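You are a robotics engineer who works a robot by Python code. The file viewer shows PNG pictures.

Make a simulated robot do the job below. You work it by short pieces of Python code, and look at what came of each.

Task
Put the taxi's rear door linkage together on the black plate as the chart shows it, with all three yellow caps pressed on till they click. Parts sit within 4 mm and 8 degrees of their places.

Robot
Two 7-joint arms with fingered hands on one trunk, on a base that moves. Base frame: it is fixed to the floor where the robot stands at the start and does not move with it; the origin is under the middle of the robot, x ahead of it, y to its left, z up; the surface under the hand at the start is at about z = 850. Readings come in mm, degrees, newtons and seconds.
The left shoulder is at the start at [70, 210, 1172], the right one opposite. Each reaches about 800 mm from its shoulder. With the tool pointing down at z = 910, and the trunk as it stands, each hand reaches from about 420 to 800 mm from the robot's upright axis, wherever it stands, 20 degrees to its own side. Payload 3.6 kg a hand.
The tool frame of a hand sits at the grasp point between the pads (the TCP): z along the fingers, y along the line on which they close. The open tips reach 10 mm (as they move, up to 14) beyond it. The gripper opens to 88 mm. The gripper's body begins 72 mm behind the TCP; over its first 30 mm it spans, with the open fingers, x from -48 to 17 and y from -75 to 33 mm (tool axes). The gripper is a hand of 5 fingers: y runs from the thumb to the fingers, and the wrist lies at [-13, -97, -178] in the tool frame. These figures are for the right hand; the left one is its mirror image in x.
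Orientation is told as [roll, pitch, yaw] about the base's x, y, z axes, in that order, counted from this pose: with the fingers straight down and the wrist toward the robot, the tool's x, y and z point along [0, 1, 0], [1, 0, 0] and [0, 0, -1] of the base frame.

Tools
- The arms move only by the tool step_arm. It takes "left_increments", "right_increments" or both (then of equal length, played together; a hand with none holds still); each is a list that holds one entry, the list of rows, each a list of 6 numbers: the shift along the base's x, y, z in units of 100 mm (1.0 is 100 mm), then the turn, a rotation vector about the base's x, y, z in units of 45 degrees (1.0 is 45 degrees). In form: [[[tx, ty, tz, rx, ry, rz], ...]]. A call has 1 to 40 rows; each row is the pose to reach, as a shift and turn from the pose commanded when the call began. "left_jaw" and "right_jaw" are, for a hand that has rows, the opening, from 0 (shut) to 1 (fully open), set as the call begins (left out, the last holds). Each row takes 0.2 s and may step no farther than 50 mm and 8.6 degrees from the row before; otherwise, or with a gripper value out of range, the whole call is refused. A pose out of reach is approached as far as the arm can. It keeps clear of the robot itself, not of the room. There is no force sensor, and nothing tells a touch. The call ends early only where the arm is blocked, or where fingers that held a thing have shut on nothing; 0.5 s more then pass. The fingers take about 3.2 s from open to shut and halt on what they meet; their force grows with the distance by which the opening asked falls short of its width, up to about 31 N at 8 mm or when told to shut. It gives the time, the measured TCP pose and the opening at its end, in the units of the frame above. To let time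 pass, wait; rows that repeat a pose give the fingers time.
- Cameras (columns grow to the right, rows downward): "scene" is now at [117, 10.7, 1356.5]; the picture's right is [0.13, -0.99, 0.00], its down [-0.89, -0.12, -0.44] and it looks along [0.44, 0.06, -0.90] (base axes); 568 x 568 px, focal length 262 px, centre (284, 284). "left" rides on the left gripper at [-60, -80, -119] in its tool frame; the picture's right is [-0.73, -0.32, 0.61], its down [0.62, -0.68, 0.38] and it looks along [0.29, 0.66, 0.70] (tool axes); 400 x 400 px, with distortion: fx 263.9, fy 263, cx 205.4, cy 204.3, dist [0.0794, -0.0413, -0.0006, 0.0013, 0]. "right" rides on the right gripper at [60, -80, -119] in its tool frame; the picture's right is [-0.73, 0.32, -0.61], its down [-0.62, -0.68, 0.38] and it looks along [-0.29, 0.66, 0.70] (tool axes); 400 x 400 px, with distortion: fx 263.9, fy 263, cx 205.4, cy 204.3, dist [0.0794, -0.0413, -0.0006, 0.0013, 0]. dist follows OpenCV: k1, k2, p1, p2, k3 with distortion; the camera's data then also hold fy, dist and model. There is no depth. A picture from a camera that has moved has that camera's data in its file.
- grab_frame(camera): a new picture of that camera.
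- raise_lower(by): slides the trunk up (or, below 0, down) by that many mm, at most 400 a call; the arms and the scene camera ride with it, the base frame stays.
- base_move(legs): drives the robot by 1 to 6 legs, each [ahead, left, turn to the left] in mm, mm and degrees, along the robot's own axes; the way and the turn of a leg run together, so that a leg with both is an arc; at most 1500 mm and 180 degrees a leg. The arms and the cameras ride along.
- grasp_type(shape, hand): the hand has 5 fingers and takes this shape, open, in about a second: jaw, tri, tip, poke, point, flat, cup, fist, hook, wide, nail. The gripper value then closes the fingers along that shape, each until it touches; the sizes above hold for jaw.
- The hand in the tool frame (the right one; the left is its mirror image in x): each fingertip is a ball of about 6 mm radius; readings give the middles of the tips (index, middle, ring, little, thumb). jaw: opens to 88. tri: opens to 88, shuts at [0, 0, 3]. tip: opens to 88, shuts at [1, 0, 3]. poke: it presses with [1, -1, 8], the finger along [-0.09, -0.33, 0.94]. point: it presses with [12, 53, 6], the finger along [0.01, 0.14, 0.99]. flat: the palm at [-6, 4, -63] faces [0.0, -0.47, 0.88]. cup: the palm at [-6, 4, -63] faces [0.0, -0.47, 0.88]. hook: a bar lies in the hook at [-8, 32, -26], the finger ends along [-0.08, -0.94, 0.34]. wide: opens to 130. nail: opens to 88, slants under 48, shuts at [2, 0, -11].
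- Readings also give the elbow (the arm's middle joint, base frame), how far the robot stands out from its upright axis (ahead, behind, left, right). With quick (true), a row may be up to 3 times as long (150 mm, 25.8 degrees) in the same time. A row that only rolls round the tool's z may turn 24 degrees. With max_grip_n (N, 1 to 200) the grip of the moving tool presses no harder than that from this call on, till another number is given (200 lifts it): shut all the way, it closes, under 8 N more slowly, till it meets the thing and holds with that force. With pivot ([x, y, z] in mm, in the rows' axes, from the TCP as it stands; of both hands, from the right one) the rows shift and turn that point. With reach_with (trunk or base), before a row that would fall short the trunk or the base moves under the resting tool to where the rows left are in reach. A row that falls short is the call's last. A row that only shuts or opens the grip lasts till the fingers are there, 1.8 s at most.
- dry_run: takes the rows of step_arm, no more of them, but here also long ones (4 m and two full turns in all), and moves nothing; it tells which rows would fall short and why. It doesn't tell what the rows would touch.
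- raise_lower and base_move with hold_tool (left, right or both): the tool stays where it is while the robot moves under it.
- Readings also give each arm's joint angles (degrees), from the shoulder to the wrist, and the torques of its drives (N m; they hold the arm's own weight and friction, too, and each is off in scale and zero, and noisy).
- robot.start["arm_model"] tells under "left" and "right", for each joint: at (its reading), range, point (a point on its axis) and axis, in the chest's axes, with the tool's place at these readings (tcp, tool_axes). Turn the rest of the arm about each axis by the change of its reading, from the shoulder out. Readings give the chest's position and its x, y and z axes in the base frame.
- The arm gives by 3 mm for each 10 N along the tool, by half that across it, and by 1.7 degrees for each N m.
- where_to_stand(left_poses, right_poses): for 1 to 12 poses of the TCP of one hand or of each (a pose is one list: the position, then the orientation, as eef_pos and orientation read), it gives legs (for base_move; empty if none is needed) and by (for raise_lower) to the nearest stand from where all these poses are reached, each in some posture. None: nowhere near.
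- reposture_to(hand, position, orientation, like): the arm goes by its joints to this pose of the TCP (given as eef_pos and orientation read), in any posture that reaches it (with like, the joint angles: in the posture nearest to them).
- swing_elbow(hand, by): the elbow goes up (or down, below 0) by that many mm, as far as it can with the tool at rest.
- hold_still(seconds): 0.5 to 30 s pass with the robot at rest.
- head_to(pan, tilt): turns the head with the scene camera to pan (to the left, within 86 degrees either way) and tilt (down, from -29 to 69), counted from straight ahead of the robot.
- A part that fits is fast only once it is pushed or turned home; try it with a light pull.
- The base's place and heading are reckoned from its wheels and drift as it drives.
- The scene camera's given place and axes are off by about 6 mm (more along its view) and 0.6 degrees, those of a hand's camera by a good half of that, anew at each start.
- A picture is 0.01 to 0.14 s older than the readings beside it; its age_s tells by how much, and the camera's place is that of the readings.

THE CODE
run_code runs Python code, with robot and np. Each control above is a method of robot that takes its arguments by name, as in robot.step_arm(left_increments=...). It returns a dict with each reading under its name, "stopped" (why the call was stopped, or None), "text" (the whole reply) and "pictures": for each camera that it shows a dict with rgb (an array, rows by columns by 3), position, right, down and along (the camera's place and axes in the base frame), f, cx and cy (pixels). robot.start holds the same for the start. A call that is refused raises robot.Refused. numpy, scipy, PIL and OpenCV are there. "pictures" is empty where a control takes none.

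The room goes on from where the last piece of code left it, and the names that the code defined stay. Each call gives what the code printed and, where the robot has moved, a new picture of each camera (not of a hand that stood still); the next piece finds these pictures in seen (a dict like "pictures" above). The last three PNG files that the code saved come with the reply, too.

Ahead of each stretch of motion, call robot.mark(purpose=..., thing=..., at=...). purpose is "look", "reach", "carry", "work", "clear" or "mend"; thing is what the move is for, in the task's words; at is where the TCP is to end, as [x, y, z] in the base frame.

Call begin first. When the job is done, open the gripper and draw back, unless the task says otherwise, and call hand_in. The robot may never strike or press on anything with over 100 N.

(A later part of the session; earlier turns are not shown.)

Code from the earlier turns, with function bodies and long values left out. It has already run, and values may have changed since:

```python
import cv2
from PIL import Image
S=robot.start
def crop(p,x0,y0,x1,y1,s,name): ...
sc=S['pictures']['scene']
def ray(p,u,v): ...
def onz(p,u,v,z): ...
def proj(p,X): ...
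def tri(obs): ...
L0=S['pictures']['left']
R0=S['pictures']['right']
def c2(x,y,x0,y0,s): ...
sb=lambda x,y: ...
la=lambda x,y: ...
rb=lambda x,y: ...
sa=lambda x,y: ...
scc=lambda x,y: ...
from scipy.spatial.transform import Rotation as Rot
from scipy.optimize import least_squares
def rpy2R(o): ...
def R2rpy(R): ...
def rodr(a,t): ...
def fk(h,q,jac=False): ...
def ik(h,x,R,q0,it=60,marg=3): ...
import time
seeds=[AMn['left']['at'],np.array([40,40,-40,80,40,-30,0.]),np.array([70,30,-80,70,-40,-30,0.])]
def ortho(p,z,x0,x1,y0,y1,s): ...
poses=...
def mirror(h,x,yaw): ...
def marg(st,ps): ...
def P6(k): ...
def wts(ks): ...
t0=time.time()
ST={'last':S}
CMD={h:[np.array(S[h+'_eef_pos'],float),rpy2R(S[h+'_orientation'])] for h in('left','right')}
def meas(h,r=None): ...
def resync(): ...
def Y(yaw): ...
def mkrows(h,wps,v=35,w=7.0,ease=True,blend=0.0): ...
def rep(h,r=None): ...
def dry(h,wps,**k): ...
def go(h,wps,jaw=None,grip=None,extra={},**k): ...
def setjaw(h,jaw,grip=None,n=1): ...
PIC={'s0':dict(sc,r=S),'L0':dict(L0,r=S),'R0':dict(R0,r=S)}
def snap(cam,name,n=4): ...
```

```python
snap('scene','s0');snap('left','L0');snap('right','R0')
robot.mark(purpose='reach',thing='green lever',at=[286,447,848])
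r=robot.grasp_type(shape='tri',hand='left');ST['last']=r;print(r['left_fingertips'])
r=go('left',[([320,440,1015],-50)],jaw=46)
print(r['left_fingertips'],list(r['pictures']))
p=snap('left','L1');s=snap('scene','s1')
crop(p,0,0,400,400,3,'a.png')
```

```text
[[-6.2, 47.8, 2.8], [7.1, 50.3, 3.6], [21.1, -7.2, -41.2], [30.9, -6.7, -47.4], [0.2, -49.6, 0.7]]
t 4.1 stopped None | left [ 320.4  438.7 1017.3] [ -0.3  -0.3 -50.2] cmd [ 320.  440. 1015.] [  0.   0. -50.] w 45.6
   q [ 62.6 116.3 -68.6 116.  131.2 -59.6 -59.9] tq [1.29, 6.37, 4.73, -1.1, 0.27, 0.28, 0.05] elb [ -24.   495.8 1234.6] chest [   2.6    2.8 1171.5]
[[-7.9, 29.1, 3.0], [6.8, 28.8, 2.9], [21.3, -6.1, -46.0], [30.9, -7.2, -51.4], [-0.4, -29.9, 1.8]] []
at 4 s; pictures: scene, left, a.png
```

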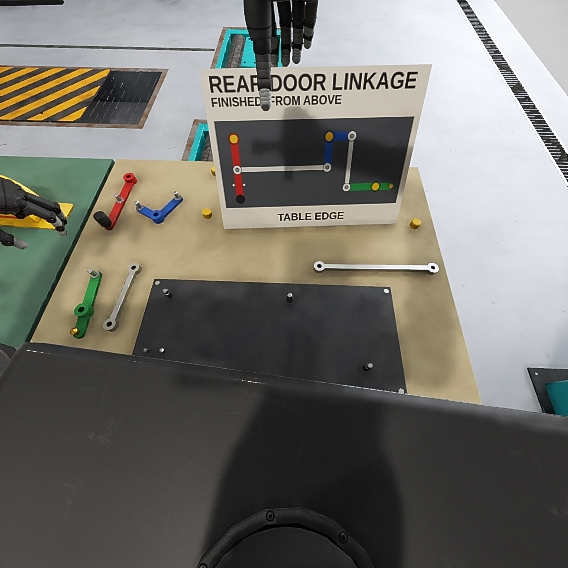

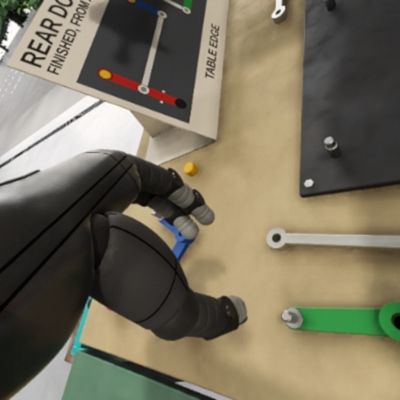

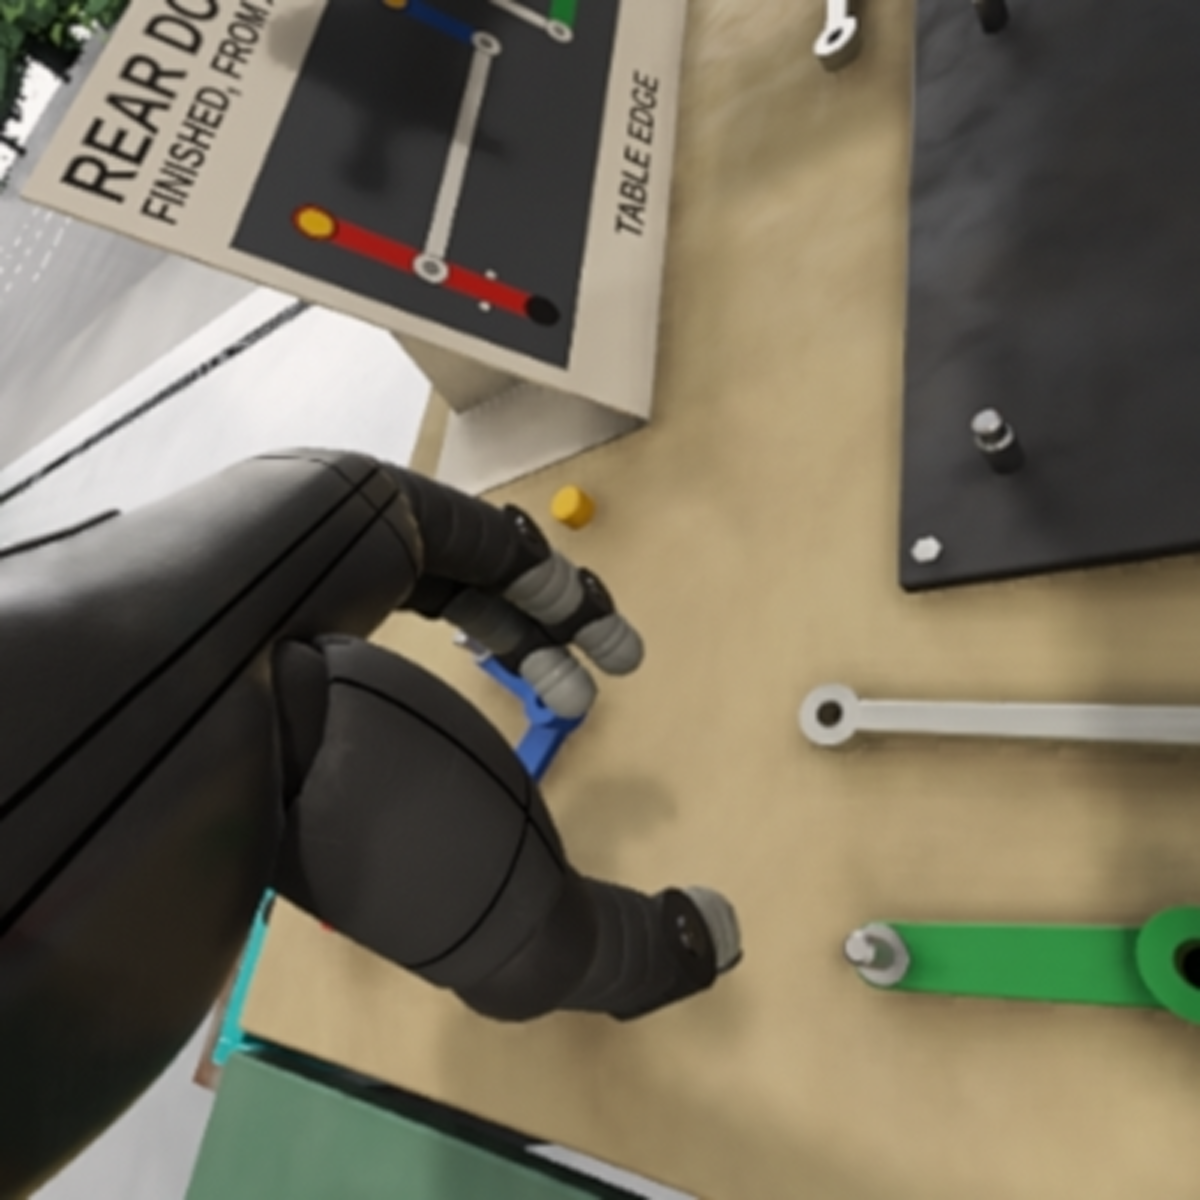

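```python
r=go('left',[([286,446,925],-81)])
p=snap('left','L2');s=snap('scene','s2')
crop(p,0,0,400,400,3,'a.png')
```

```text
t 6.0 stopped None | left [286.1 444.1 926.2] [ -0.2  -0.3 -80.9] cmd [286. 446. 925.] [  0.   0. -81.] w 45.6
   q [ 62.2 108.9 -82.9 108.4 132.5 -68.3 -96.5] tq [1.33, 5.99, 4.32, -0.79, 0.26, 0.08, 0.06] elb [   8.7  512.1 1209.9] chest [   2.7    3.  1171.5]
at 6 s; pictures: scene, left, a.png
```

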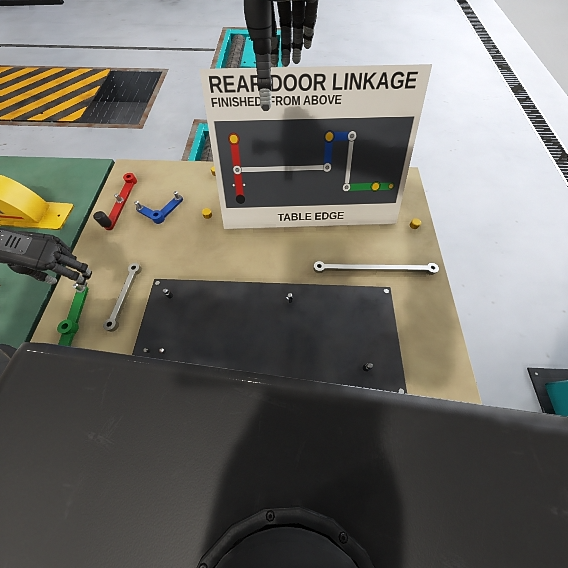

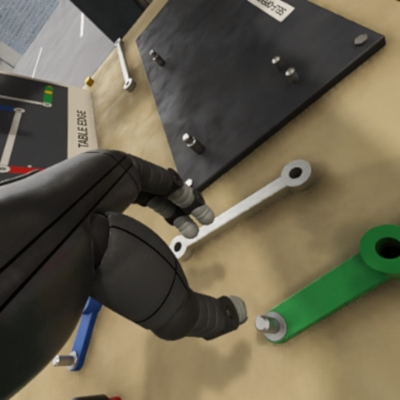

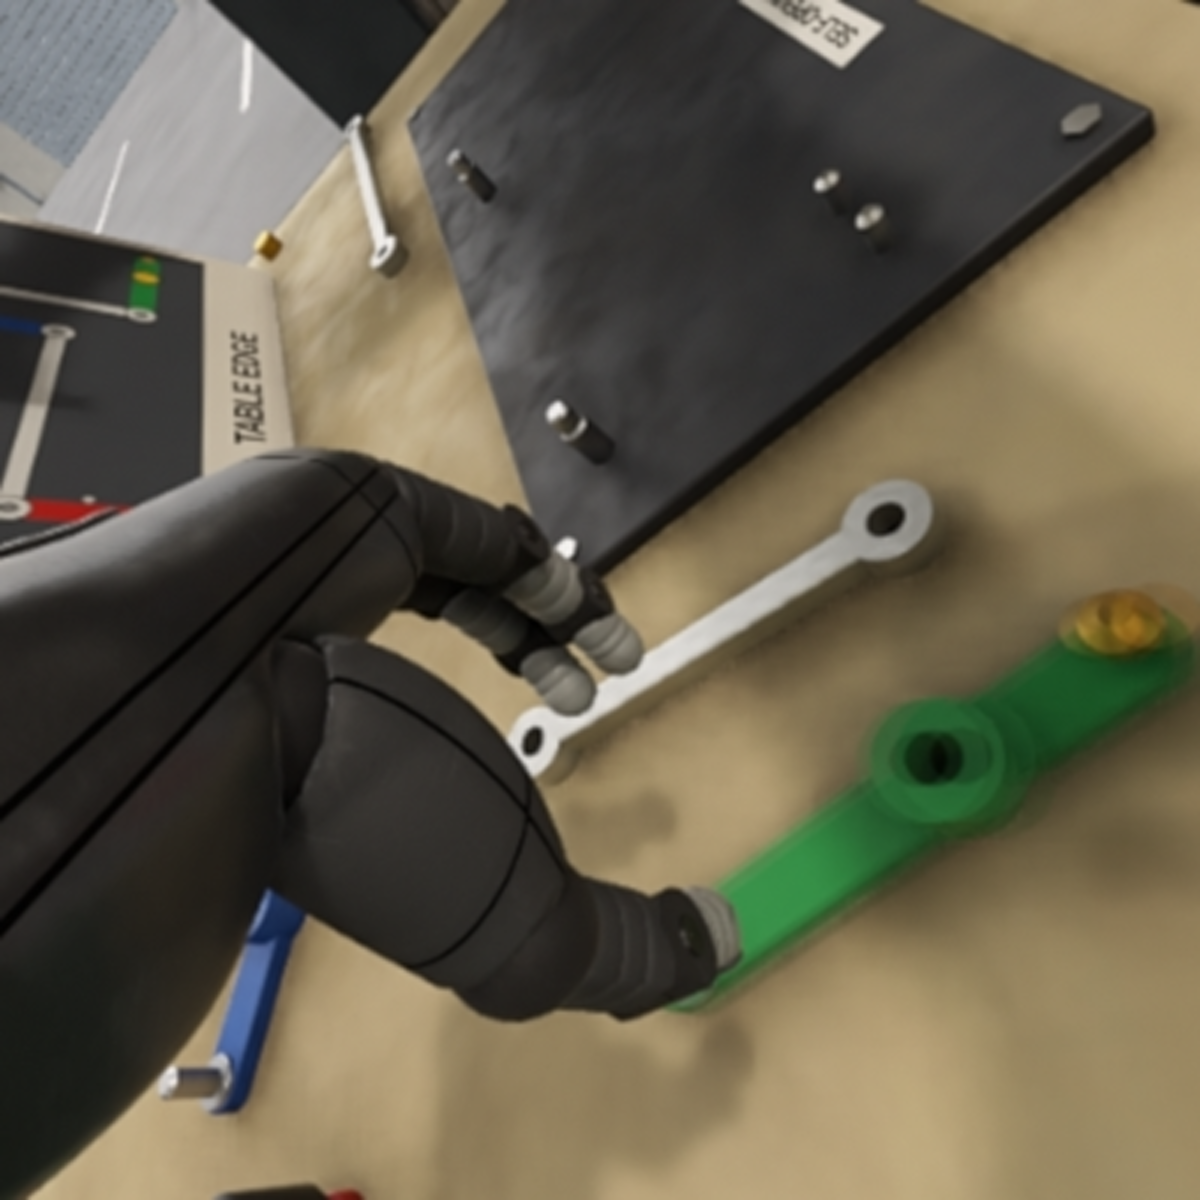

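```python
pa=snap('left','tmp',2)
p=snap('left','L2');s=snap('scene','s2')
print(np.abs(pa['rgb'].astype(float)-p['rgb']).max(), np.abs(seen['left']['rgb'].astype(float)-p['rgb']).max())
crop(p,0,0,400,400,3,'a.png')
crop(s,20,220,220,370,6,'b.png')
print(p['position'],seen['left']['position'])
```

```text
11.0 144.0
[ 212.8  513.7 1044.8] [ 212.8  513.8 1044.8]
at 7 s; pictures: a.png, b.png
```

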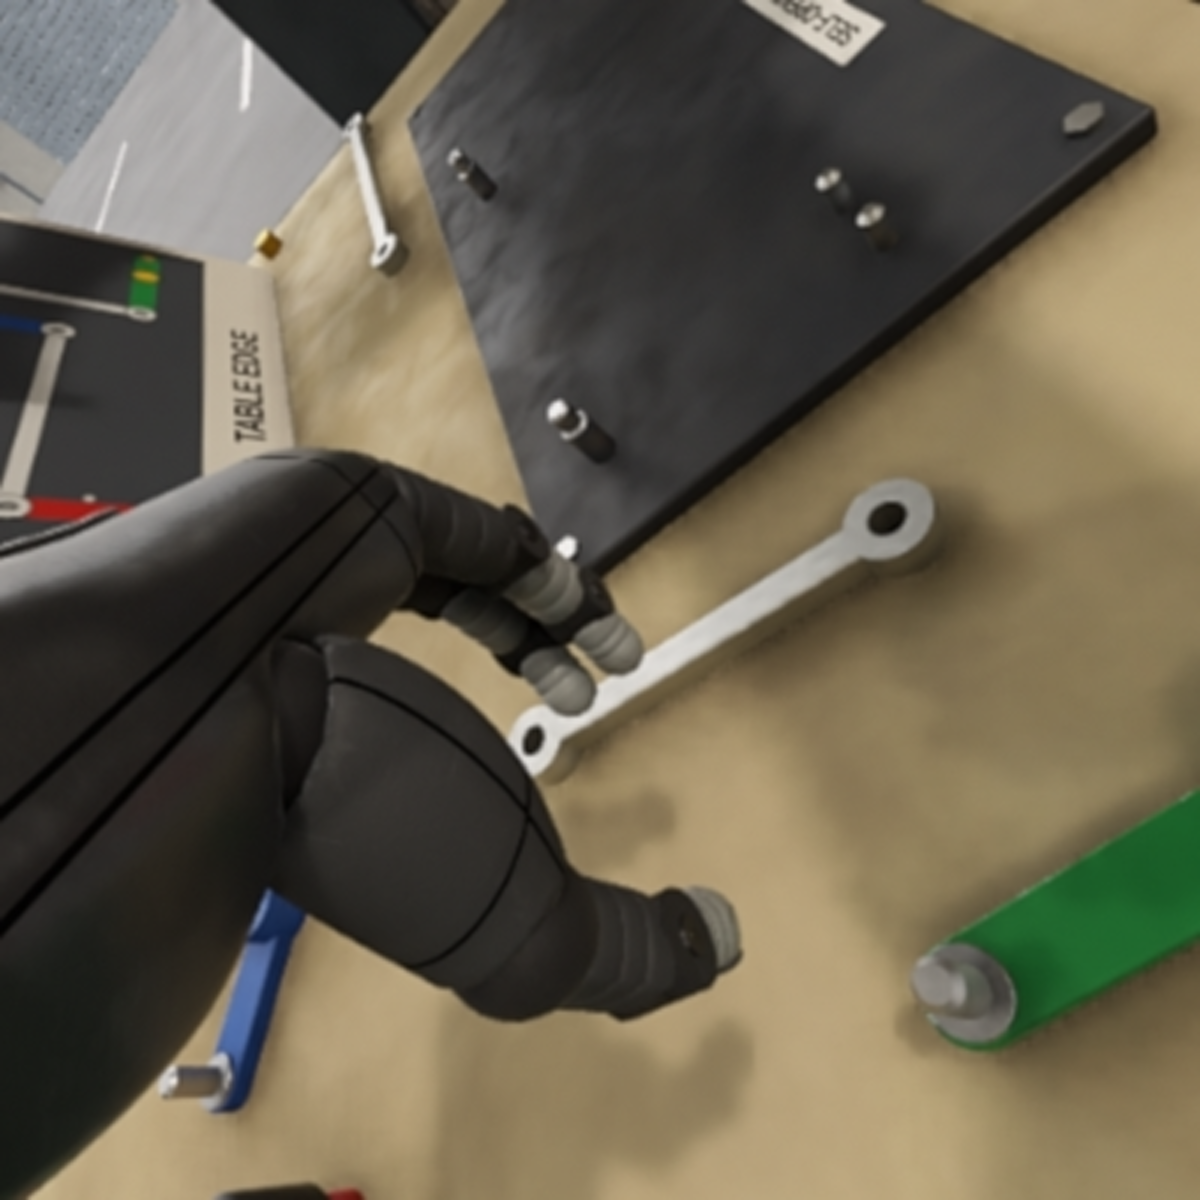

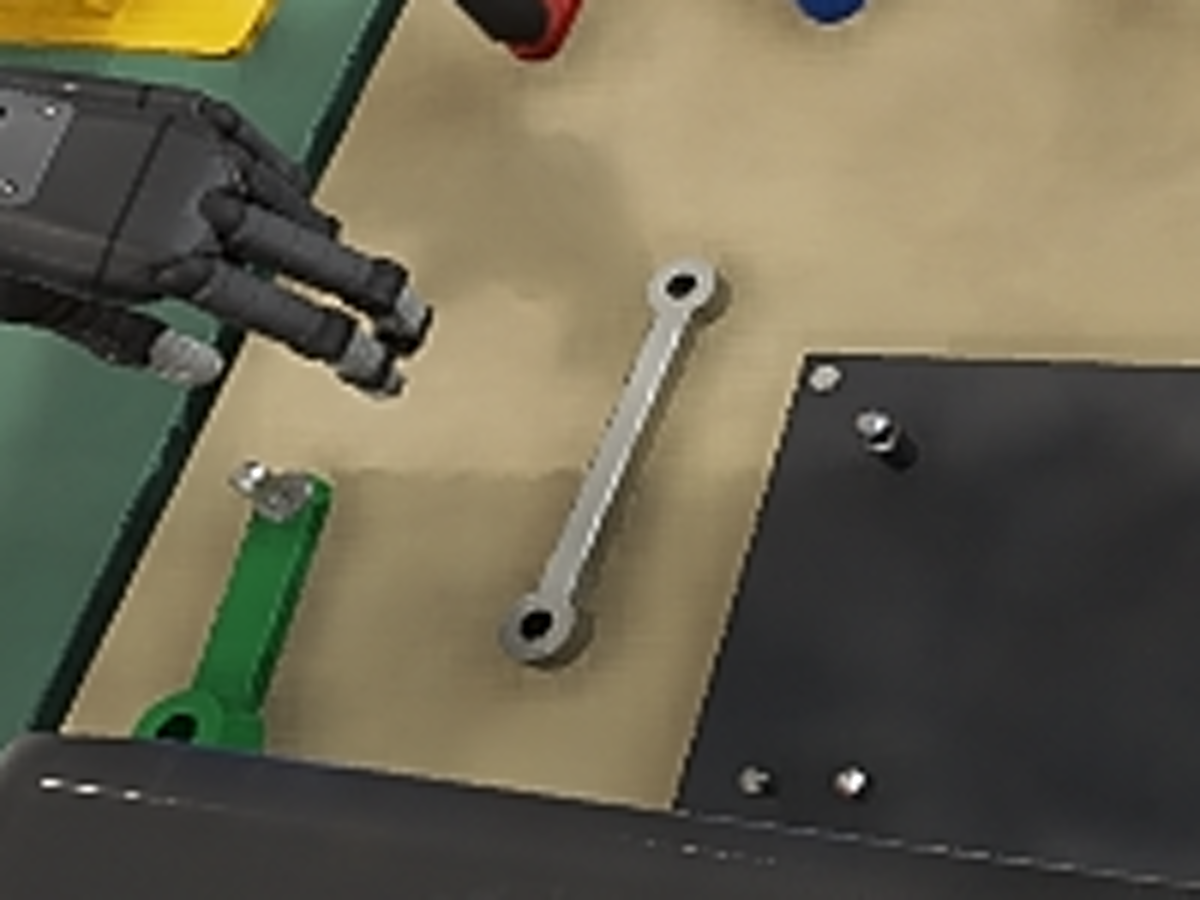

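```python
OBS={}   # (pic,name)->(u,v,sigma)
def add(pic,x0,y0,s,sig=0.6,**pts):
    for n,(x,y) in pts.items(): OBS[(pic,n)]=c2(x,y,x0,y0,s)+(sig,)
add('s0',50,150,5,redhub=(391,132),knob=(245,328),redpin=(330,226),bluehub=(531,321),bp1=(434,263),bp2=(628,212),cap1=(783,308),l1a=(418,587),l1b=(296,871),gpin0=(199,604),boltFL=(537,664),postA=(576,703),plFL=(521,646))
add('s0',120,230,3,l2a=(597,107),l2b=(938,114),postB=(509,194),postC=(751,406),boltFR=(799,183),st1=(76,360),st2=(124,360),plFR=(811,172))
add('s0',190,50,4,cap2=(903,686),chTL=(40,76),chBL=(136,716),chy=(174,355),chb=(556,346),chk=(201,596),chg=(625,549),chr=(188.5,480),chbl=(548,469),chc=(742,546),cTL=(97,285),cBL=(145,631))
add('L0',180,80,4,redhub=(156,517),knob=(285,778),redpin=(213,627),bluehub=(501,538),bp1=(342,571),bp2=(458,364),cap1=(744,287),l1a=(816,919),gpin0=(619,1145),cap3=(472,132))
add('R0',0,0,3,l2a=(297,1154),cap2=(709,1033),cap3=(117,400),chTL=(280,126),chy=(260,464),chb=(628,684),chk=(128,673),chg=(580,846),chr=(194,571),chbl=(559,761),cTL=(211,347),cBL=(26,667))
add('L1',0,0,3,l1a=(829,713),gpin0=(860,948),boltFL=(926,549),postA=(987,421),plFL=(900,584),cap1=(569,501),l2a=(835,36),chy=(315,222),chk=(542,310),chr=(431,267),chbl=(486,43),chg=(559,31),cTL=(230,244),cBL=(568,369),chBL=(649,419),chTL=(20,196))
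add('L2',0,0,3,l1a=(534,739),l1b=(886,518),gpin=(936,983),boltNL=(1083,118),postA=(558,409),postB=(456,156),st1=(871,214),st2=(829,178),plFR=(408,123),l2a=(384,251),bp1=(168,1082),chbl=(57,330),chg=(141,314),chc=(146,276))
add('s2',20,220,6,gpin=(248,476),ghub=(176,727),l1a=(681,285),l1b=(536,624),boltFL=(824,377),postA=(872,422))
def blob(p,u,v,rad,mode):
    s=8;im=np.asarray(p['rgb']).astype(np.float32)
    M=np.array([[1/s,0,u-rad],[0,1/s,v-rad]]);n=int(2*rad*s)+1
    c=cv2.warpAffine(im,M,(n,n),flags=cv2.INTER_CUBIC|cv2.WARP_INVERSE_MAP,borderMode=cv2.BORDER_REPLICATE)
    g={'d':-c.max(2),'b':c.mean(2),'y':c[...,1]-c[...,2]}[mode]
    m=n//2;yy,xx=np.mgrid[:n,:n];rr=np.hypot(xx-m,yy-m)
    inner=g[rr<s*0.9].mean()
    ring=np.median([ (g[(rr<m)&(np.floor((np.arctan2(yy-m,xx-m)+np.pi)/2/np.pi*11.999)==k)]).min() for k in range(12)])
    th=(inner+ring)/2
    nl,lab=cv2.connectedComponents(((g>th)&(rr<m)).astype(np.uint8));k=lab[m,m];mk=lab==k
    return u-rad+xx[mk].mean()/s,v-rad+yy[mk].mean()/s,2*np.sqrt(mk.sum()/np.pi)/s,bool((rr[mk]>m-1.5).any())
def refine(pic,n,rad,mode):
    u,v,_=OBS[(pic,n)];a,b,d,t=blob(PIC[pic],u,v,rad,mode)
    ok=(not t) and np.hypot(a-u,b-v)<1.5
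    if ok: OBS[(pic,n)]=(a,b,0.25)
    return (pic,n,round(a-u,2),round(b-v,2),round(d,1),ok)
for (pic,n) in list(OBS):
    if n in('l1a','l1b','l2a','l2b','bluehub','redhub'): print(refine(pic,n,9 if pic in('L2','L1','L0') and n[:2]=='l1' else 6,'d'))
    if n[:4]=='bolt': print(refine(pic,n,11 if pic=='L2' else 7 if pic=='L1' else 3.6,'b'))
    if n in('chy','chb'): print(refine(pic,n,10 if pic!='s0' else 6,'y'))
CAL={'left':np.zeros(6),'right':np.zeros(6),'scene':np.zeros(6)}
def cal(p,c=None):
    c=CAL[p['cam']] if c is None else c
    R=np.stack([p['right'],p['down'],p['along']],1);U,_,Vt=np.linalg.svd(R);R=U@Vt
    q=dict(p);q['position']=np.array(p['position'])+R@c[:3];R=R@Rot.from_rotvec(np.radians(c[3:])).as_matrix()
    q['right'],q['down'],q['along']=R.T;return q
PT={}
def ba(verbose=True):
    names=sorted({n for (pc,n) in OBS if len({tuple(np.round(PIC[q]['position'],-1)) for (q,m) in OBS if m==n})>1})
    pics=sorted({pc for pc,n in OBS});cams=['left','right','scene']
    X0=[tri([(cal(PIC[pc]),)+OBS[(pc,m)][:2] for (pc,m) in OBS if m==n])[0] for n in names]
    x0=np.r_[np.concatenate([CAL[c] for c in cams]),np.zeros(6*len(pics)),np.ravel(X0)]
    idx={pc:[(names.index(n),)+OBS[(q,n)] for (q,n) in OBS if q==pc and n in names] for pc in pics}
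    def f(x,show=False):
        C=dict(zip(cams,x[:18].reshape(3,6)));D=x[18:18+6*len(pics)].reshape(-1,6);X=x[18+6*len(pics):].reshape(-1,3)
        r=[C['left']/np.r_[[2.5]*3,[.3]*3],C['right']/np.r_[[2.5]*3,[.3]*3],C['scene']/np.r_[4,4,7,[.5]*3],(D/np.r_[[.3]*3,[.07]*3]).ravel()]
        for i,pc in enumerate(pics):
            a=np.array(idx[pc]);q=cal(PIC[pc],C[PIC[pc]['cam']]+D[i]);e=proj(q,X[a[:,0].astype(int)])-a[:,1:3]
            r.append((e/a[:,3:4]).ravel())
            if show: print(pc,'rms %.2f'%np.sqrt((e**2).mean()),np.round(D[i],2).tolist(),[(names[int(k)],np.round(ee,1).tolist()) for k,ee in zip(a[:,0],e) if np.hypot(*ee)>1])
        return np.concatenate(r)
    o=least_squares(f,x0,loss='soft_l1',f_scale=2);x=o.x
    sd=np.sqrt(np.diag(np.linalg.inv(o.jac.T@o.jac)))
    for i,c in enumerate(cams): CAL[c]=x[6*i:6*i+6];print(c,np.round(CAL[c],2).tolist(),np.round(sd[6*i:6*i+6],2).tolist())
    f(x,True);k=18+6*len(pics)
    for i,n in enumerate(names):
        PT[n]=x[k+3*i:k+3*i+3]
        if verbose:print(n,PT[n],sd[k+3*i:k+3*i+3])
ba()
```

```text
('s0', 'redhub', np.float64(0.06), np.float64(-0.02), np.float64(3.7), np.True_)
('s0', 'bluehub', np.float64(-0.54), np.float64(0.21), np.float64(4.3), np.True_)
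('s0', 'l1a', np.float64(-0.23), np.float64(0.23), np.float64(4.3), np.True_)
('s0', 'l1b', np.float64(-0.1), np.float64(-0.09), np.float64(5.2), np.True_)
('s0', 'boltFL', np.float64(-0.14), np.float64(-0.03), np.float64(4.5), np.True_)
('s0', 'l2a', np.float64(0.16), np.float64(0.15), np.float64(4.3), np.True_)
('s0', 'l2b', np.float64(0.11), np.float64(-0.58), np.float64(3.8), np.True_)
('s0', 'boltFR', np.float64(-0.13), np.float64(-0.1), np.float64(4.8), np.True_)
('s0', 'chy', np.float64(0.08), np.float64(0.14), np.float64(8.1), np.True_)
('s0', 'chb', np.float64(0.02), np.float64(-0.1), np.float64(8.1), np.True_)
('L0', 'redhub', np.float64(-0.17), np.float64(0.25), np.float64(4.8), np.True_)
('L0', 'bluehub', np.float64(0.11), np.float64(0.14), np.float64(7.5), np.True_)
('L0', 'l1a', np.float64(0.27), np.float64(0.39), np.float64(10.5), np.True_)
('R0', 'l2a', np.float64(0.19), np.float64(-0.25), np.float64(8.0), np.True_)
('R0', 'chy', np.float64(0.07), np.float64(0.5), np.float64(13.4), np.True_)
('R0', 'chb', np.float64(-0.06), np.float64(0.2), np.float64(9.3), np.True_)
('L1', 'l1a', np.float64(0.06), np.float64(0.13), np.float64(8.7), np.True_)
('L1', 'boltFL', np.float64(-0.07), np.float64(-0.08), np.float64(8.3), np.True_)
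('L1', 'l2a', np.float64(-0.23), np.float64(-0.08), np.float64(4.1), np.True_)
('L1', 'chy', np.float64(-0.0), np.float64(0.21), np.float64(9.7), np.True_)
('L2', 'l1a', np.float64(-0.35), np.float64(0.35), np.float64(8.3), np.True_)
('L2', 'l1b', np.float64(0.26), np.float64(0.07), np.float64(12.0), np.True_)
('L2', 'boltNL', np.float64(-0.19), np.float64(-0.57), np.float64(10.4), np.True_)
('L2', 'l2a', np.float64(-0.57), np.float64(-0.39), np.float64(3.5), np.True_)
('s2', 'l1a', np.float64(-0.05), np.float64(0.08), np.float64(4.4), np.True_)
('s2', 'l1b', np.float64(-0.19), np.float64(0.16), np.float64(5.3), np.True_)
('s2', 'boltFL', np.float64(0.02), np.float64(-0.02), np.float64(4.5), np.True_)
left [-1.17, -1.33, 1.46, 0.07, 0.04, -0.13] [1.48, 1.38, 1.41, 0.18, 0.16, 0.17]
right [-0.15, 0.86, 0.41, -0.12, -0.07, -0.0] [2.0, 1.82, 1.76, 0.23, 0.23, 0.18]
scene [-2.48, 0.36, -5.0, 0.31, -0.19, -0.18] [2.76, 2.59, 2.64, 0.26, 0.24, 0.19]
L0 rms 0.14 [-0.03, 0.01, 0.03, -0.01, -0.02, -0.01] []
L1 rms 0.19 [0.01, -0.07, -0.06, 0.02, 0.01, -0.0] []
L2 rms 0.11 [0.01, 0.04, 0.05, -0.01, 0.01, 0.01] []
R0 rms 0.18 [-0.0, 0.01, 0.01, -0.01, -0.0, -0.0] []
s0 rms 0.19 [-0.01, 0.0, -0.01, 0.0, -0.0, -0.0] []
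s2 rms 0.07 [-0.0, -0.0, 0.01, 0.0, -0.0, -0.0] []
bluehub [502.9 378.8 872. ] [1.4 1.2 3.1]
boltFL [328.2 314.  865.8] [0.9 1.2 2.5]
bp1 [528.4 433.3 878.2] [1.7 1.1 2.9]
bp2 [572.2 349.1 879.2] [2.7 1.5 3.9]
cBL [519.2 202.  902.2] [1.8 1.9 2.7]
cTL [ 602.2  216.7 1048.4] [2.  1.8 2.2]
cap1 [531.1 262.1 865.9] [1.9 1.7 3.1]
cap2 [ 569.  -242.4  866.1] [3.5 5.  4.6]
cap3 [676.4 279.2 869.2] [3.3 1.9 4. ]
chBL [492.6 210.7 857.8] [2. 2. 3.]
chTL [ 640.   237.  1115.8] [2.3 1.8 2.1]
chb [ 626.5   -8.6 1021.8] [2.5 2.7 2.5]
chbl [597.9 -13.5 972.1] [2.5 2.9 2.5]
chc [ 596.1 -127.3  935.2] [3.1 3.8 2.9]
chg [585.4 -62.9 935. ] [2.6 3.2 2.7]
chk [534.5 170.2 918.6] [1.8 2.  2.7]
chr [565.  175.5 971.5] [1.9 1.9 2.5]
chy [ 593.4  180.9 1021.5] [1.9 1.8 2.2]
gpin [261.4 484.7 877.5] [0.9 0.8 3. ]
gpin0 [331.6 457.7 877.1] [0.9 0.8 3.1]
knob [463.5 488.3 895.7] [1.9 1.9 4.1]
l1a [357.2 379.5 864.8] [0.8 1.  2.6]
l1b [228.1 376.9 864.3] [0.9 1.2 2.5]
l2a [416.1 -23.3 865.9] [1.8 2.8 2.6]
plFL [337.8 326.1 861.8] [1.1 1.4 2.9]
plFR [ 385.5 -176.7  861.7] [2.5 4.  3.1]
postA [303.6 278.2 889.2] [1.  1.5 2.4]
postB [327.   31.2 889.8] [1.7 2.7 2.5]
redhub [616.3 494.6 873.4] [2.9 1.8 4.1]
redpin [543.1 491.6 880.3] [3.  2.3 4.7]
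st1 [188.  281.8 874.1] [1.3 1.8 2.4]
st2 [191.  252.5 874.2] [1.3 1.9 2.4]
at 7 s; pictures: none, as the robot has not moved
```

```python
def circ(c,r,R=np.eye(3),n=48):
    a=np.linspace(0,2*np.pi,n+1);return np.array(c,float)+(R@np.stack([r*np.cos(a),r*np.sin(a),0*a])).T
def ball(p,c,r):
    d=np.array(c)-p['position'];d/=np.linalg.norm(d);a=np.cross(d,[0.3,0.5,0.1]);a/=np.linalg.norm(a);return circ(c,r,np.stack([a,np.cross(d,a),d],1))
def show(p,box,s,name,curves=[],gam=1.0,cols=None):
    x0,y0,x1,y1=[int(b) for b in box]
    M=np.array([[1/s,0,x0+0.5/s-0.5],[0,1/s,y0+0.5/s-0.5]])
    im=cv2.warpAffine(np.asarray(p['rgb']),M,(int((x1-x0)*s),int((y1-y0)*s)),flags=cv2.INTER_CUBIC|cv2.WARP_INVERSE_MAP)
    if gam!=1: im=(255*(im/255.)**gam).astype(np.uint8)
    for i,c in enumerate(curves):
        uv=((proj(p,c)-[x0,y0]+0.5)*s-0.5)
        cv2.polylines(im,[np.round(uv*16).astype(np.int32)],False,cols[i] if cols else (255,0,255),1,cv2.LINE_AA,4)
    if name: Image.fromarray(im).save(name)
    return im
def tipsW(h,r):
    x,R=meas(h,r);return np.array(r[h+'_fingertips'])@R.T+x
p=cal(PIC['L2']);s=cal(PIC['s2']);T=tipsW('left',p['r'])
print(p['r']['left_fingertips'])
show(p,(140,170,280,350),7,'a.png',[ball(p,T[i],6) for i in(0,1,4)],0.7)
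show(s,(30,250,110,300),14,'b.png',[ball(s,T[i],6) for i in(0,1,4)],0.7)
show(p,(260,10,400,210),6,'c.png',[],0.7)
```

```text
[[-7.9, 29.1, 3.0], [6.8, 28.8, 2.9], [21.3, -6.1, -46.0], [30.9, -7.2, -51.4], [-0.4, -29.9, 1.8]]
at 7 s; pictures: a.png, b.png, c.png
```

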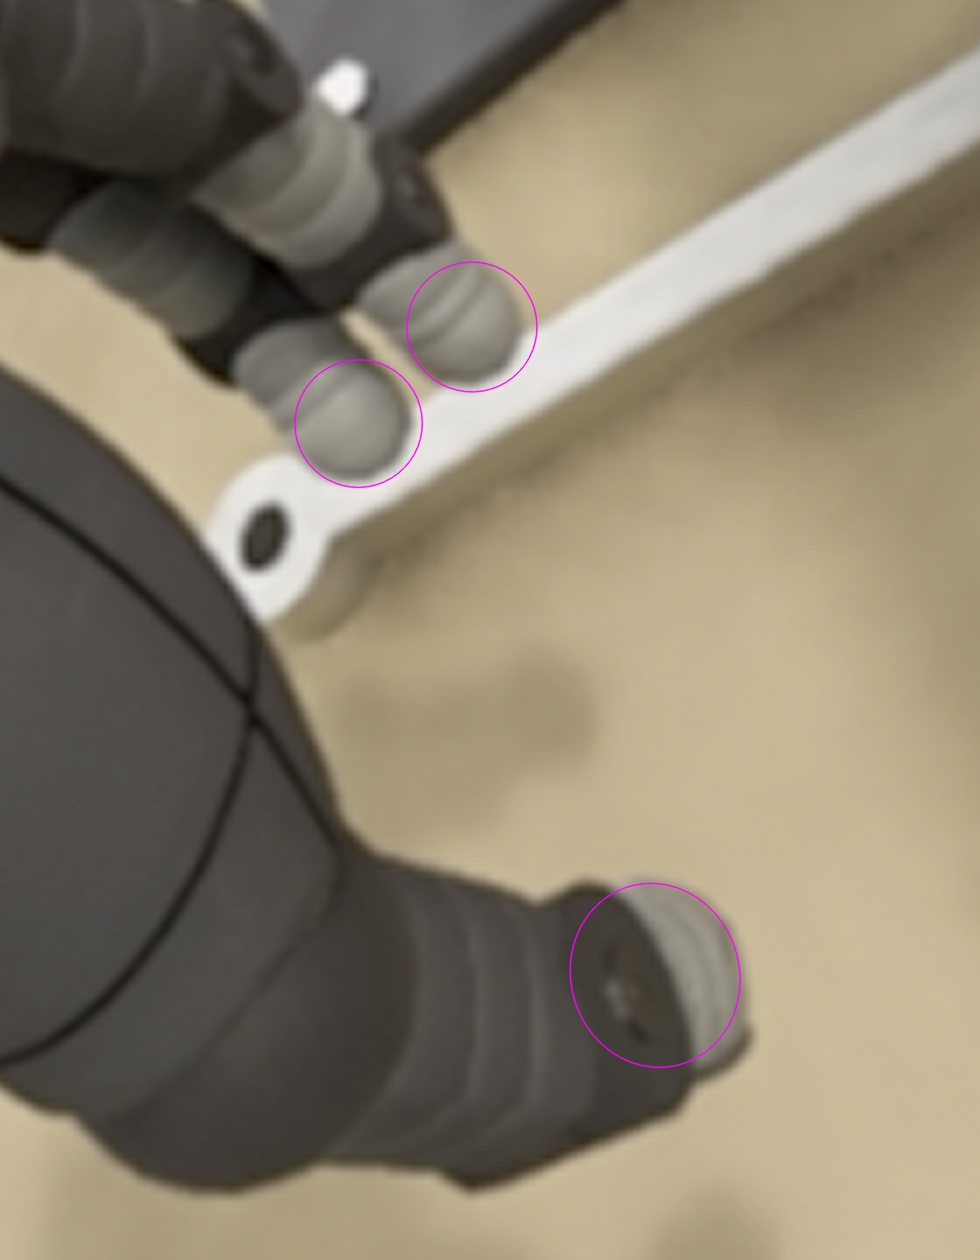

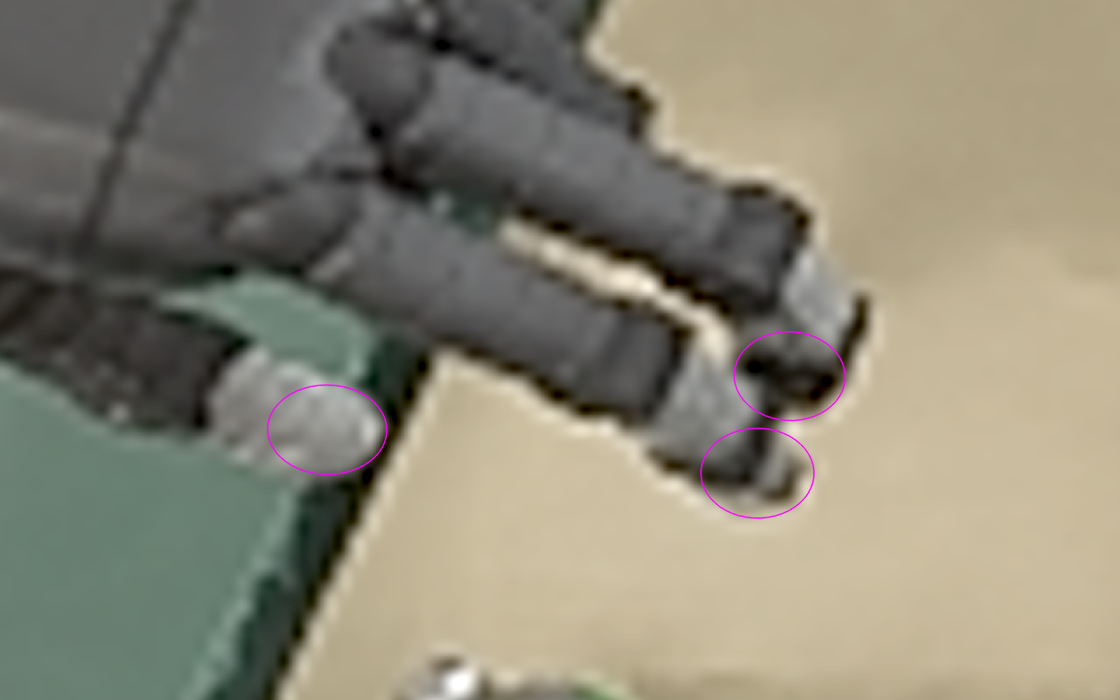

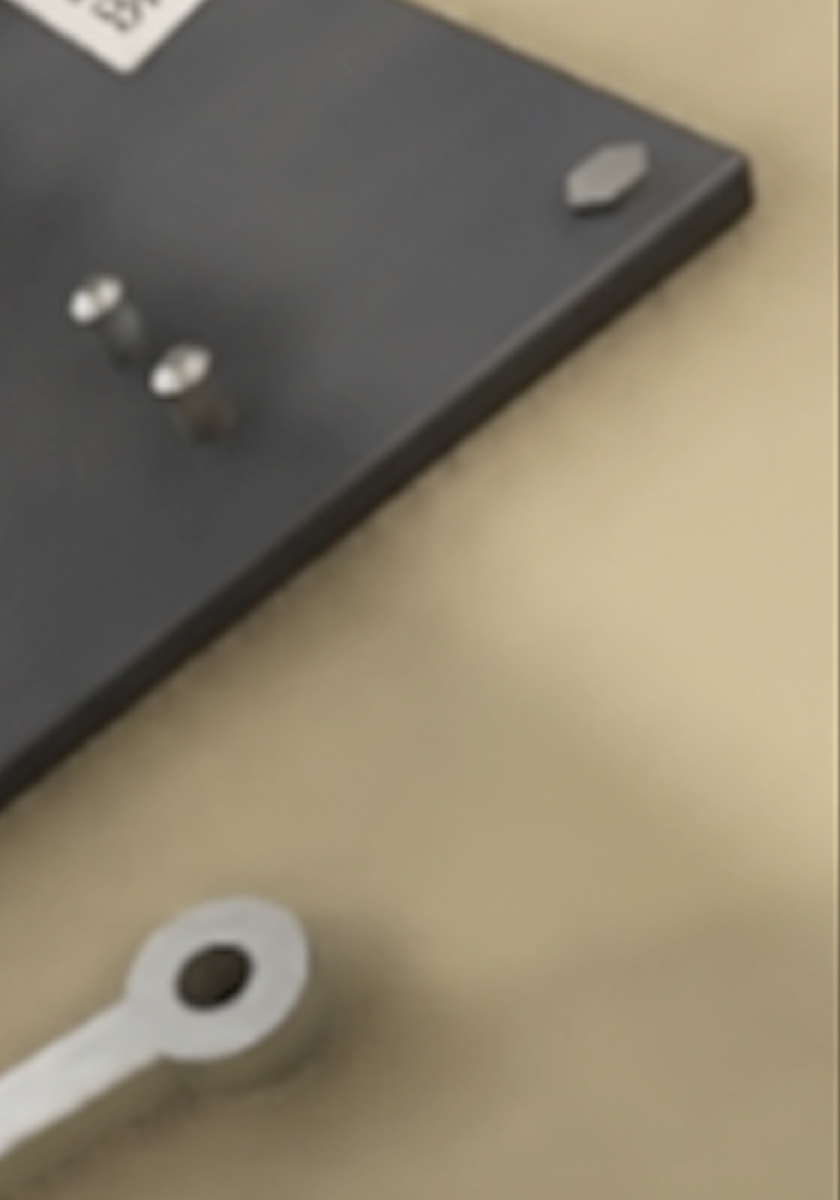

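```python
FIX=[('L2',T[0],)+c2(465,327,140,170,7)+(0.7,),('L2',T[1],)+c2(353,424,140,170,7)+(0.7,),('L2',T[4],)+c2(655,974,140,170,7)+(1.5,),('s2',T[4],)+c2(325,428,30,250,14)+(0.7,),('s2',T[0],)+c2(747,464,30,250,14)+(0.8,)]
SAMEZ=[(['l1a','l1b','l2a','l2b'],0.2),(['postA','postB','postC'],0.3),(['bluehub','redhub','ghub'],0.2),(['bp1','bp2','redpin','gpin','gpin0'],0.5),(['cap1','cap2','cap3'],0.4),(['plFL','plFR','plNL','plNR'],0.4),(['boltFL','boltFR','boltNL','boltNR'],0.3)]
def ba(verbose=True):
    names=sorted({n for (pc,n) in OBS if len({tuple(np.round(PIC[q]['position'],-1)) for (q,m) in OBS if m==n})>1 or any(n in g for g,_ in SAMEZ)})
    pics=sorted({pc for pc,n in OBS if n in names});cams=['left','right','scene']
    X0=[]
    for n in names:
        ob=[(cal(PIC[pc]),)+OBS[(pc,m)][:2] for (pc,m) in OBS if m==n]
        X0.append(PT[n] if n in PT else tri(ob)[0] if max(np.linalg.norm(o[0]['position']-ob[0][0]['position']) for o in ob)>30 else onz(*ob[0],870))
    x0=np.r_[np.concatenate([CAL[c] for c in cams]),np.zeros(6*len(pics)),np.ravel(X0)]
    idx={pc:[(names.index(n),)+OBS[(q,n)] for (q,n) in OBS if q==pc and n in names] for pc in pics}
    G=[([names.index(n) for n in g if n in names],s) for g,s in SAMEZ]
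    def f(x,show=False):
        C=dict(zip(cams,x[:18].reshape(3,6)));D=x[18:18+6*len(pics)].reshape(-1,6);X=x[18+6*len(pics):].reshape(-1,3)
        r=[C['left']/np.r_[[2.5]*3,[.3]*3],C['right']/np.r_[[2.5]*3,[.3]*3],C['scene']/np.r_[4,4,7,[.5]*3],(D/np.r_[[.25]*3,[.05]*3]).ravel()]
        for g,s in G:
            if len(g)>1:r.append((X[g,2]-X[g,2].mean())/s)
        for i,pc in enumerate(pics):
            a=np.array(idx[pc]);q=cal(PIC[pc],C[PIC[pc]['cam']]+D[i]);e=proj(q,X[a[:,0].astype(int)])-a[:,1:3]
            r.append((e/a[:,3:4]).ravel())
            for fx in FIX:
                if fx[0]==pc:r.append((proj(q,fx[1])[0]-fx[2:4])/fx[4])
            if show: print(pc,'rms %.2f'%np.sqrt((e**2).mean()),np.round(D[i],2).tolist(),[(names[int(k)],np.round(ee,1).tolist()) for k,ee in zip(a[:,0],e) if np.hypot(*ee)>1])
        return np.concatenate(r)
    o=least_squares(f,x0,loss='soft_l1',f_scale=2,max_nfev=25);x=o.x
    sd=np.sqrt(np.diag(np.linalg.pinv(o.jac.T@o.jac)))
    for i,c in enumerate(cams): CAL[c]=x[6*i:6*i+6];print(c,np.round(CAL[c],2).tolist(),np.round(sd[6*i:6*i+6],2).tolist())
    f(x,True);k=18+6*len(pics)
    for i,n in enumerate(names):
        PT[n]=x[k+3*i:k+3*i+3]
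        if verbose and (n[0]!='c' or n[:3]=='cap'):print(n,PT[n],sd[k+3*i:k+3*i+3])
ba()
def cyl(c,r,z0,z1): return [circ([c[0],c[1],z],r) for z in (z0,z1)]
p=cal(PIC['L2']);zt=PT['l1b'][2]
im1=show(p,(270,145,330,205),12,None,cyl(PT['l1b'],12,zt-12,zt)+[circ(PT['l1b'],5)],0.7)
zp=PT['postA'][2]
im2=show(p,(170,120,230,180),12,None,cyl(PT['postA'],3.5,zp,zp)+cyl(PT['postA'],5,zp-10,zp-28),0.6)
im3=show(p,(290,300,350,360),12,None,cyl(PT['gpin'],3,PT['gpin'][2],PT['gpin'][2])+cyl(PT['gpin'],9,zt,zt-12),0.7)
p1=cal(PIC['L1'])
im4=show(p1,(305,120,365,180),12,None,cyl(PT['postA'],3.5,zp,zp)+cyl(PT['postA'],5,zp-10,zp-28),0.6)
Image.fromarray(np.vstack([np.hstack([im1,im2]),np.hstack([im3,im4])])).save('a.png')
```

```text
left [-1.02, -1.62, 2.02, 0.01, 0.14, -0.11] [0.49, 0.54, 0.75, 0.13, 0.12, 0.13]
right [-0.3, 1.15, 1.47, -0.23, 0.01, 0.02] [1.8, 1.52, 1.23, 0.21, 0.2, 0.17]
scene [-1.85, -0.83, -5.77, 0.09, -0.16, -0.11] [2.17, 1.93, 2.12, 0.17, 0.18, 0.16]
L0 rms 0.18 [-0.04, 0.0, 0.02, -0.01, -0.02, -0.01] []
L1 rms 0.21 [0.01, -0.08, -0.03, 0.02, 0.0, 0.01] []
L2 rms 0.13 [0.02, 0.06, 0.03, -0.01, 0.02, -0.0] []
R0 rms 0.19 [-0.0, 0.01, 0.01, -0.01, 0.0, 0.0] []
s0 rms 0.19 [-0.0, -0.01, -0.01, 0.0, -0.0, 0.0] []
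s2 rms 0.07 [-0.0, 0.0, 0.01, 0.0, -0.0, -0.0] []
bluehub [503.3 378.4 870.3] [1.1 0.8 1.5]
boltFL [328.1 313.6 864.8] [0.6 0.7 0.9]
boltFR [ 373.3 -168.   864.8] [2.  2.5 1. ]
boltNL [133.5 294.7 864.8] [1.  1.4 1. ]
bp1 [528.7 432.8 877. ] [1.3 0.9 1. ]
bp2 [573.1 348.7 876.9] [1.6 1.2 1.1]
cap1 [531.2 261.5 864.7] [1.5 1.2 1.5]
cap2 [ 568.8 -244.4  864.7] [2.7 3.3 1.6]
cap3 [679.2 278.4 864.8] [2.1 1.5 1.6]
ghub [179.4 469.8 870.3] [1.3 2.  1.6]
gpin [261.2 484.4 877. ] [0.5 0.5 1.1]
gpin0 [331.4 457.4 876.9] [0.6 0.5 1.1]
knob [463.9 488.2 894.1] [1.8 1.8 3. ]
l1a [357.1 379.2 863.8] [0.5 0.5 0.7]
l1b [227.8 376.8 863.8] [0.5 0.6 0.7]
l2a [416.2 -24.8 863.9] [1.6 1.8 0.7]
l2b [ 444.9 -271.7  863.8] [2.4 3.  0.7]
plFL [337.9 325.5 860.1] [0.9 0.9 1.3]
plFR [ 385.4 -178.6  860. ] [2.2 2.8 1.3]
postA [303.4 277.9 888.2] [0.8 0.9 0.8]
postB [326.9  30.2 888.2] [1.5 1.9 0.9]
postC [ 211.7 -126.4  888.2] [2.1 2.5 0.9]
redhub [617.9 494.9 870.3] [1.6 1.3 1.5]
redpin [544.7 492.3 877. ] [1.4 1.3 1.1]
st1 [187.7 281.7 873.4] [0.8 1.2 1. ]
st2 [190.7 252.3 873.4] [0.9 1.3 1. ]
at 7 s; pictures: a.png
```

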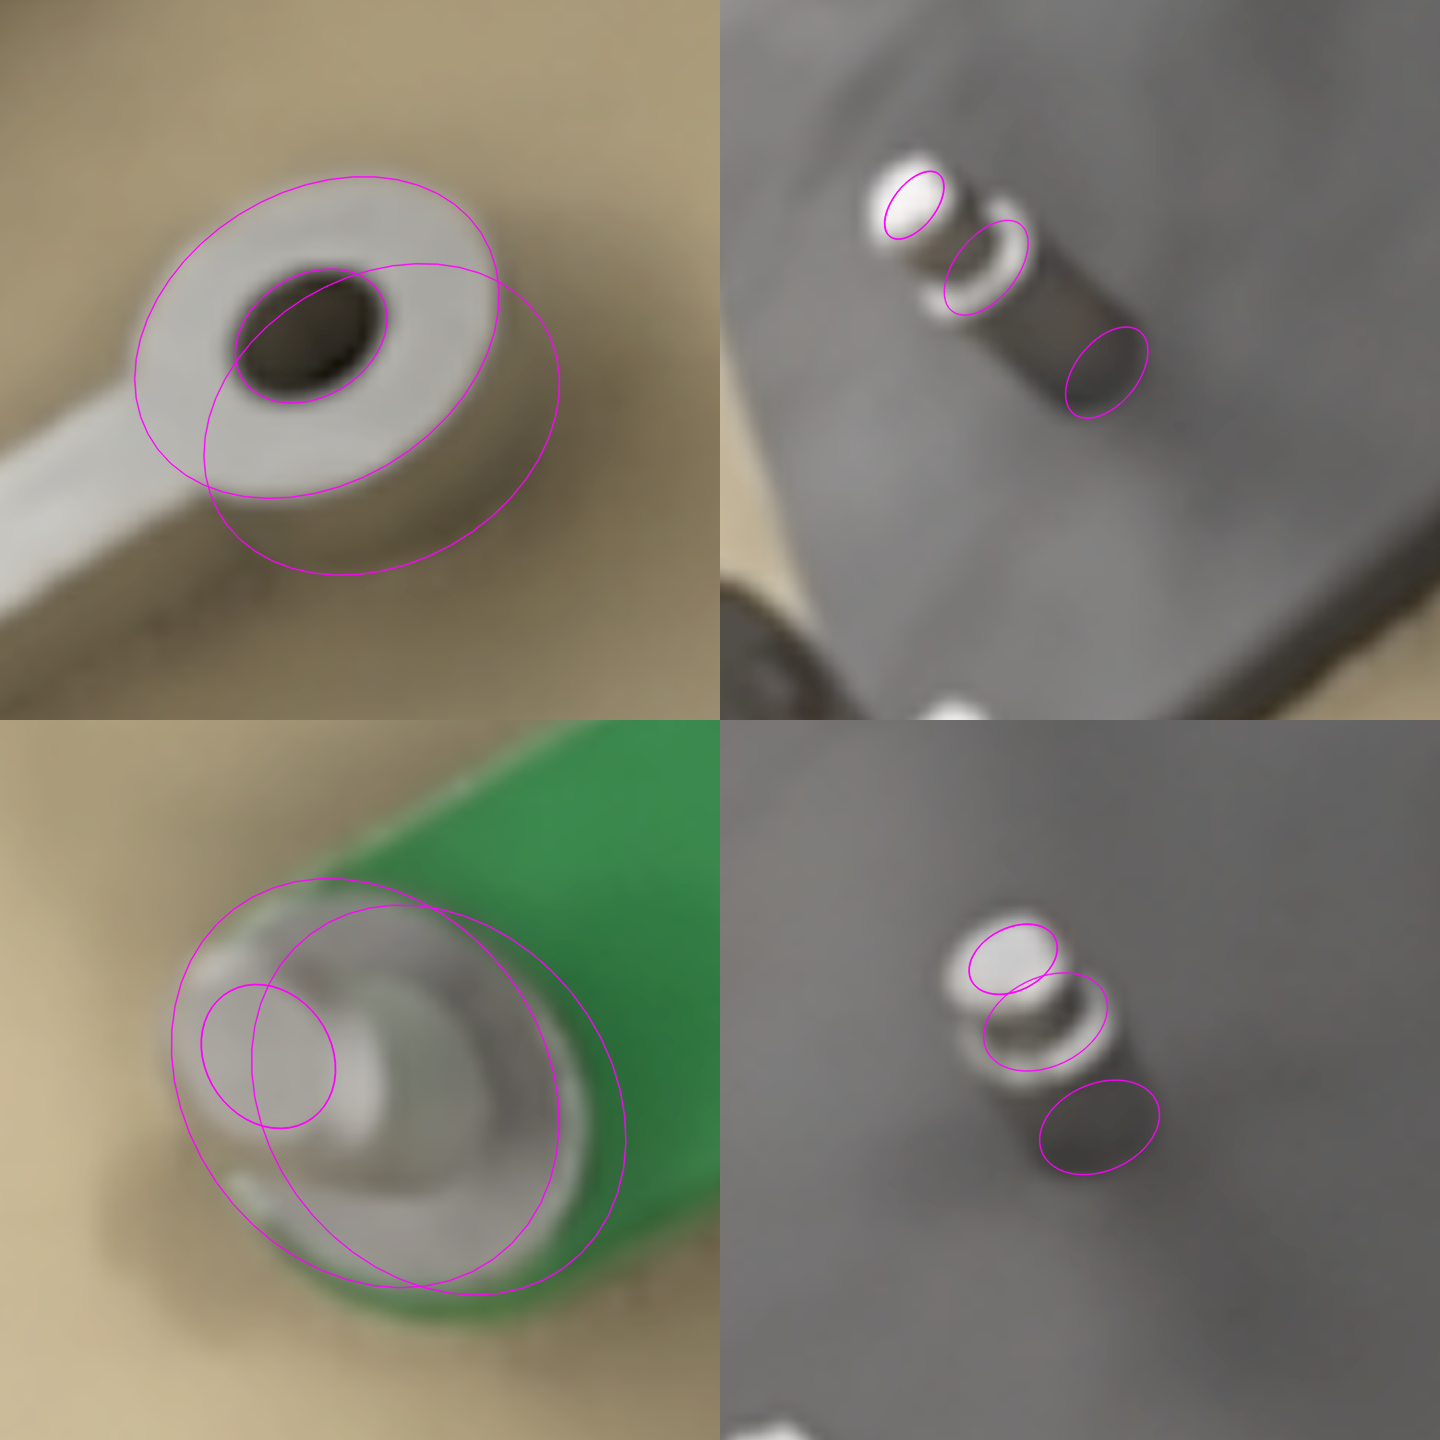

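```python
ZT=853.8
def u2(a): return np.array([np.cos(np.radians(a)),np.sin(np.radians(a)),0])
def head(a,b): return np.degrees(np.arctan2(b[1]-a[1],b[0]-a[0]))
def bar(a,b,w,z):
    a=np.r_[a[:2],z];b=np.r_[b[:2],z];n=u2(head(a,b)+90)*w/2
    return [np.linspace(a+n,b+n,20),np.linspace(a-n,b-n,20)]
p=cal(PIC['L2']);s=cal(PIC['s2']);p1=cal(PIC['L1']);p0=cal(PIC['L0'])
g=bar(PT['gpin'],PT['ghub'],18,ZT+8)+bar(PT['gpin'],PT['ghub'],18,ZT)+cyl(PT['ghub'],14,ZT,ZT+16)+cyl(PT['ghub'],6,ZT+16,ZT+16)
b=bar(PT['bp1'],PT['bluehub'],18,ZT+8)+bar(PT['bp1'],PT['bluehub'],18,ZT)+cyl(PT['bluehub'],14,ZT,ZT+16)+cyl(PT['bluehub'],6,ZT+16,ZT+16)+cyl(PT['bp1'],4,ZT+9,877)
im1=show(p,(280,250,400,370),6,None,g,0.7)
im2=show(s,(30,285,90,345),12,None,g,0.7)
im3=show(p,(35,290,125,380),8,None,b,0.7)
im4=show(p0,(252,185,324,257),10,None,b,0.7)
Image.fromarray(np.vstack([np.hstack([im1,im2]),np.hstack([im3,im4])])).save('a.png')
Image.fromarray(np.hstack([ortho(p,ZT+8,190,300,440,520,8),ortho(p1,ZT+8,240,350,410,490,8)])).save('b.png')
show(p,(35,290,125,380),12,'c.png',[],0.7)
```

```text
at 7 s; pictures: a.png, b.png, c.png
```

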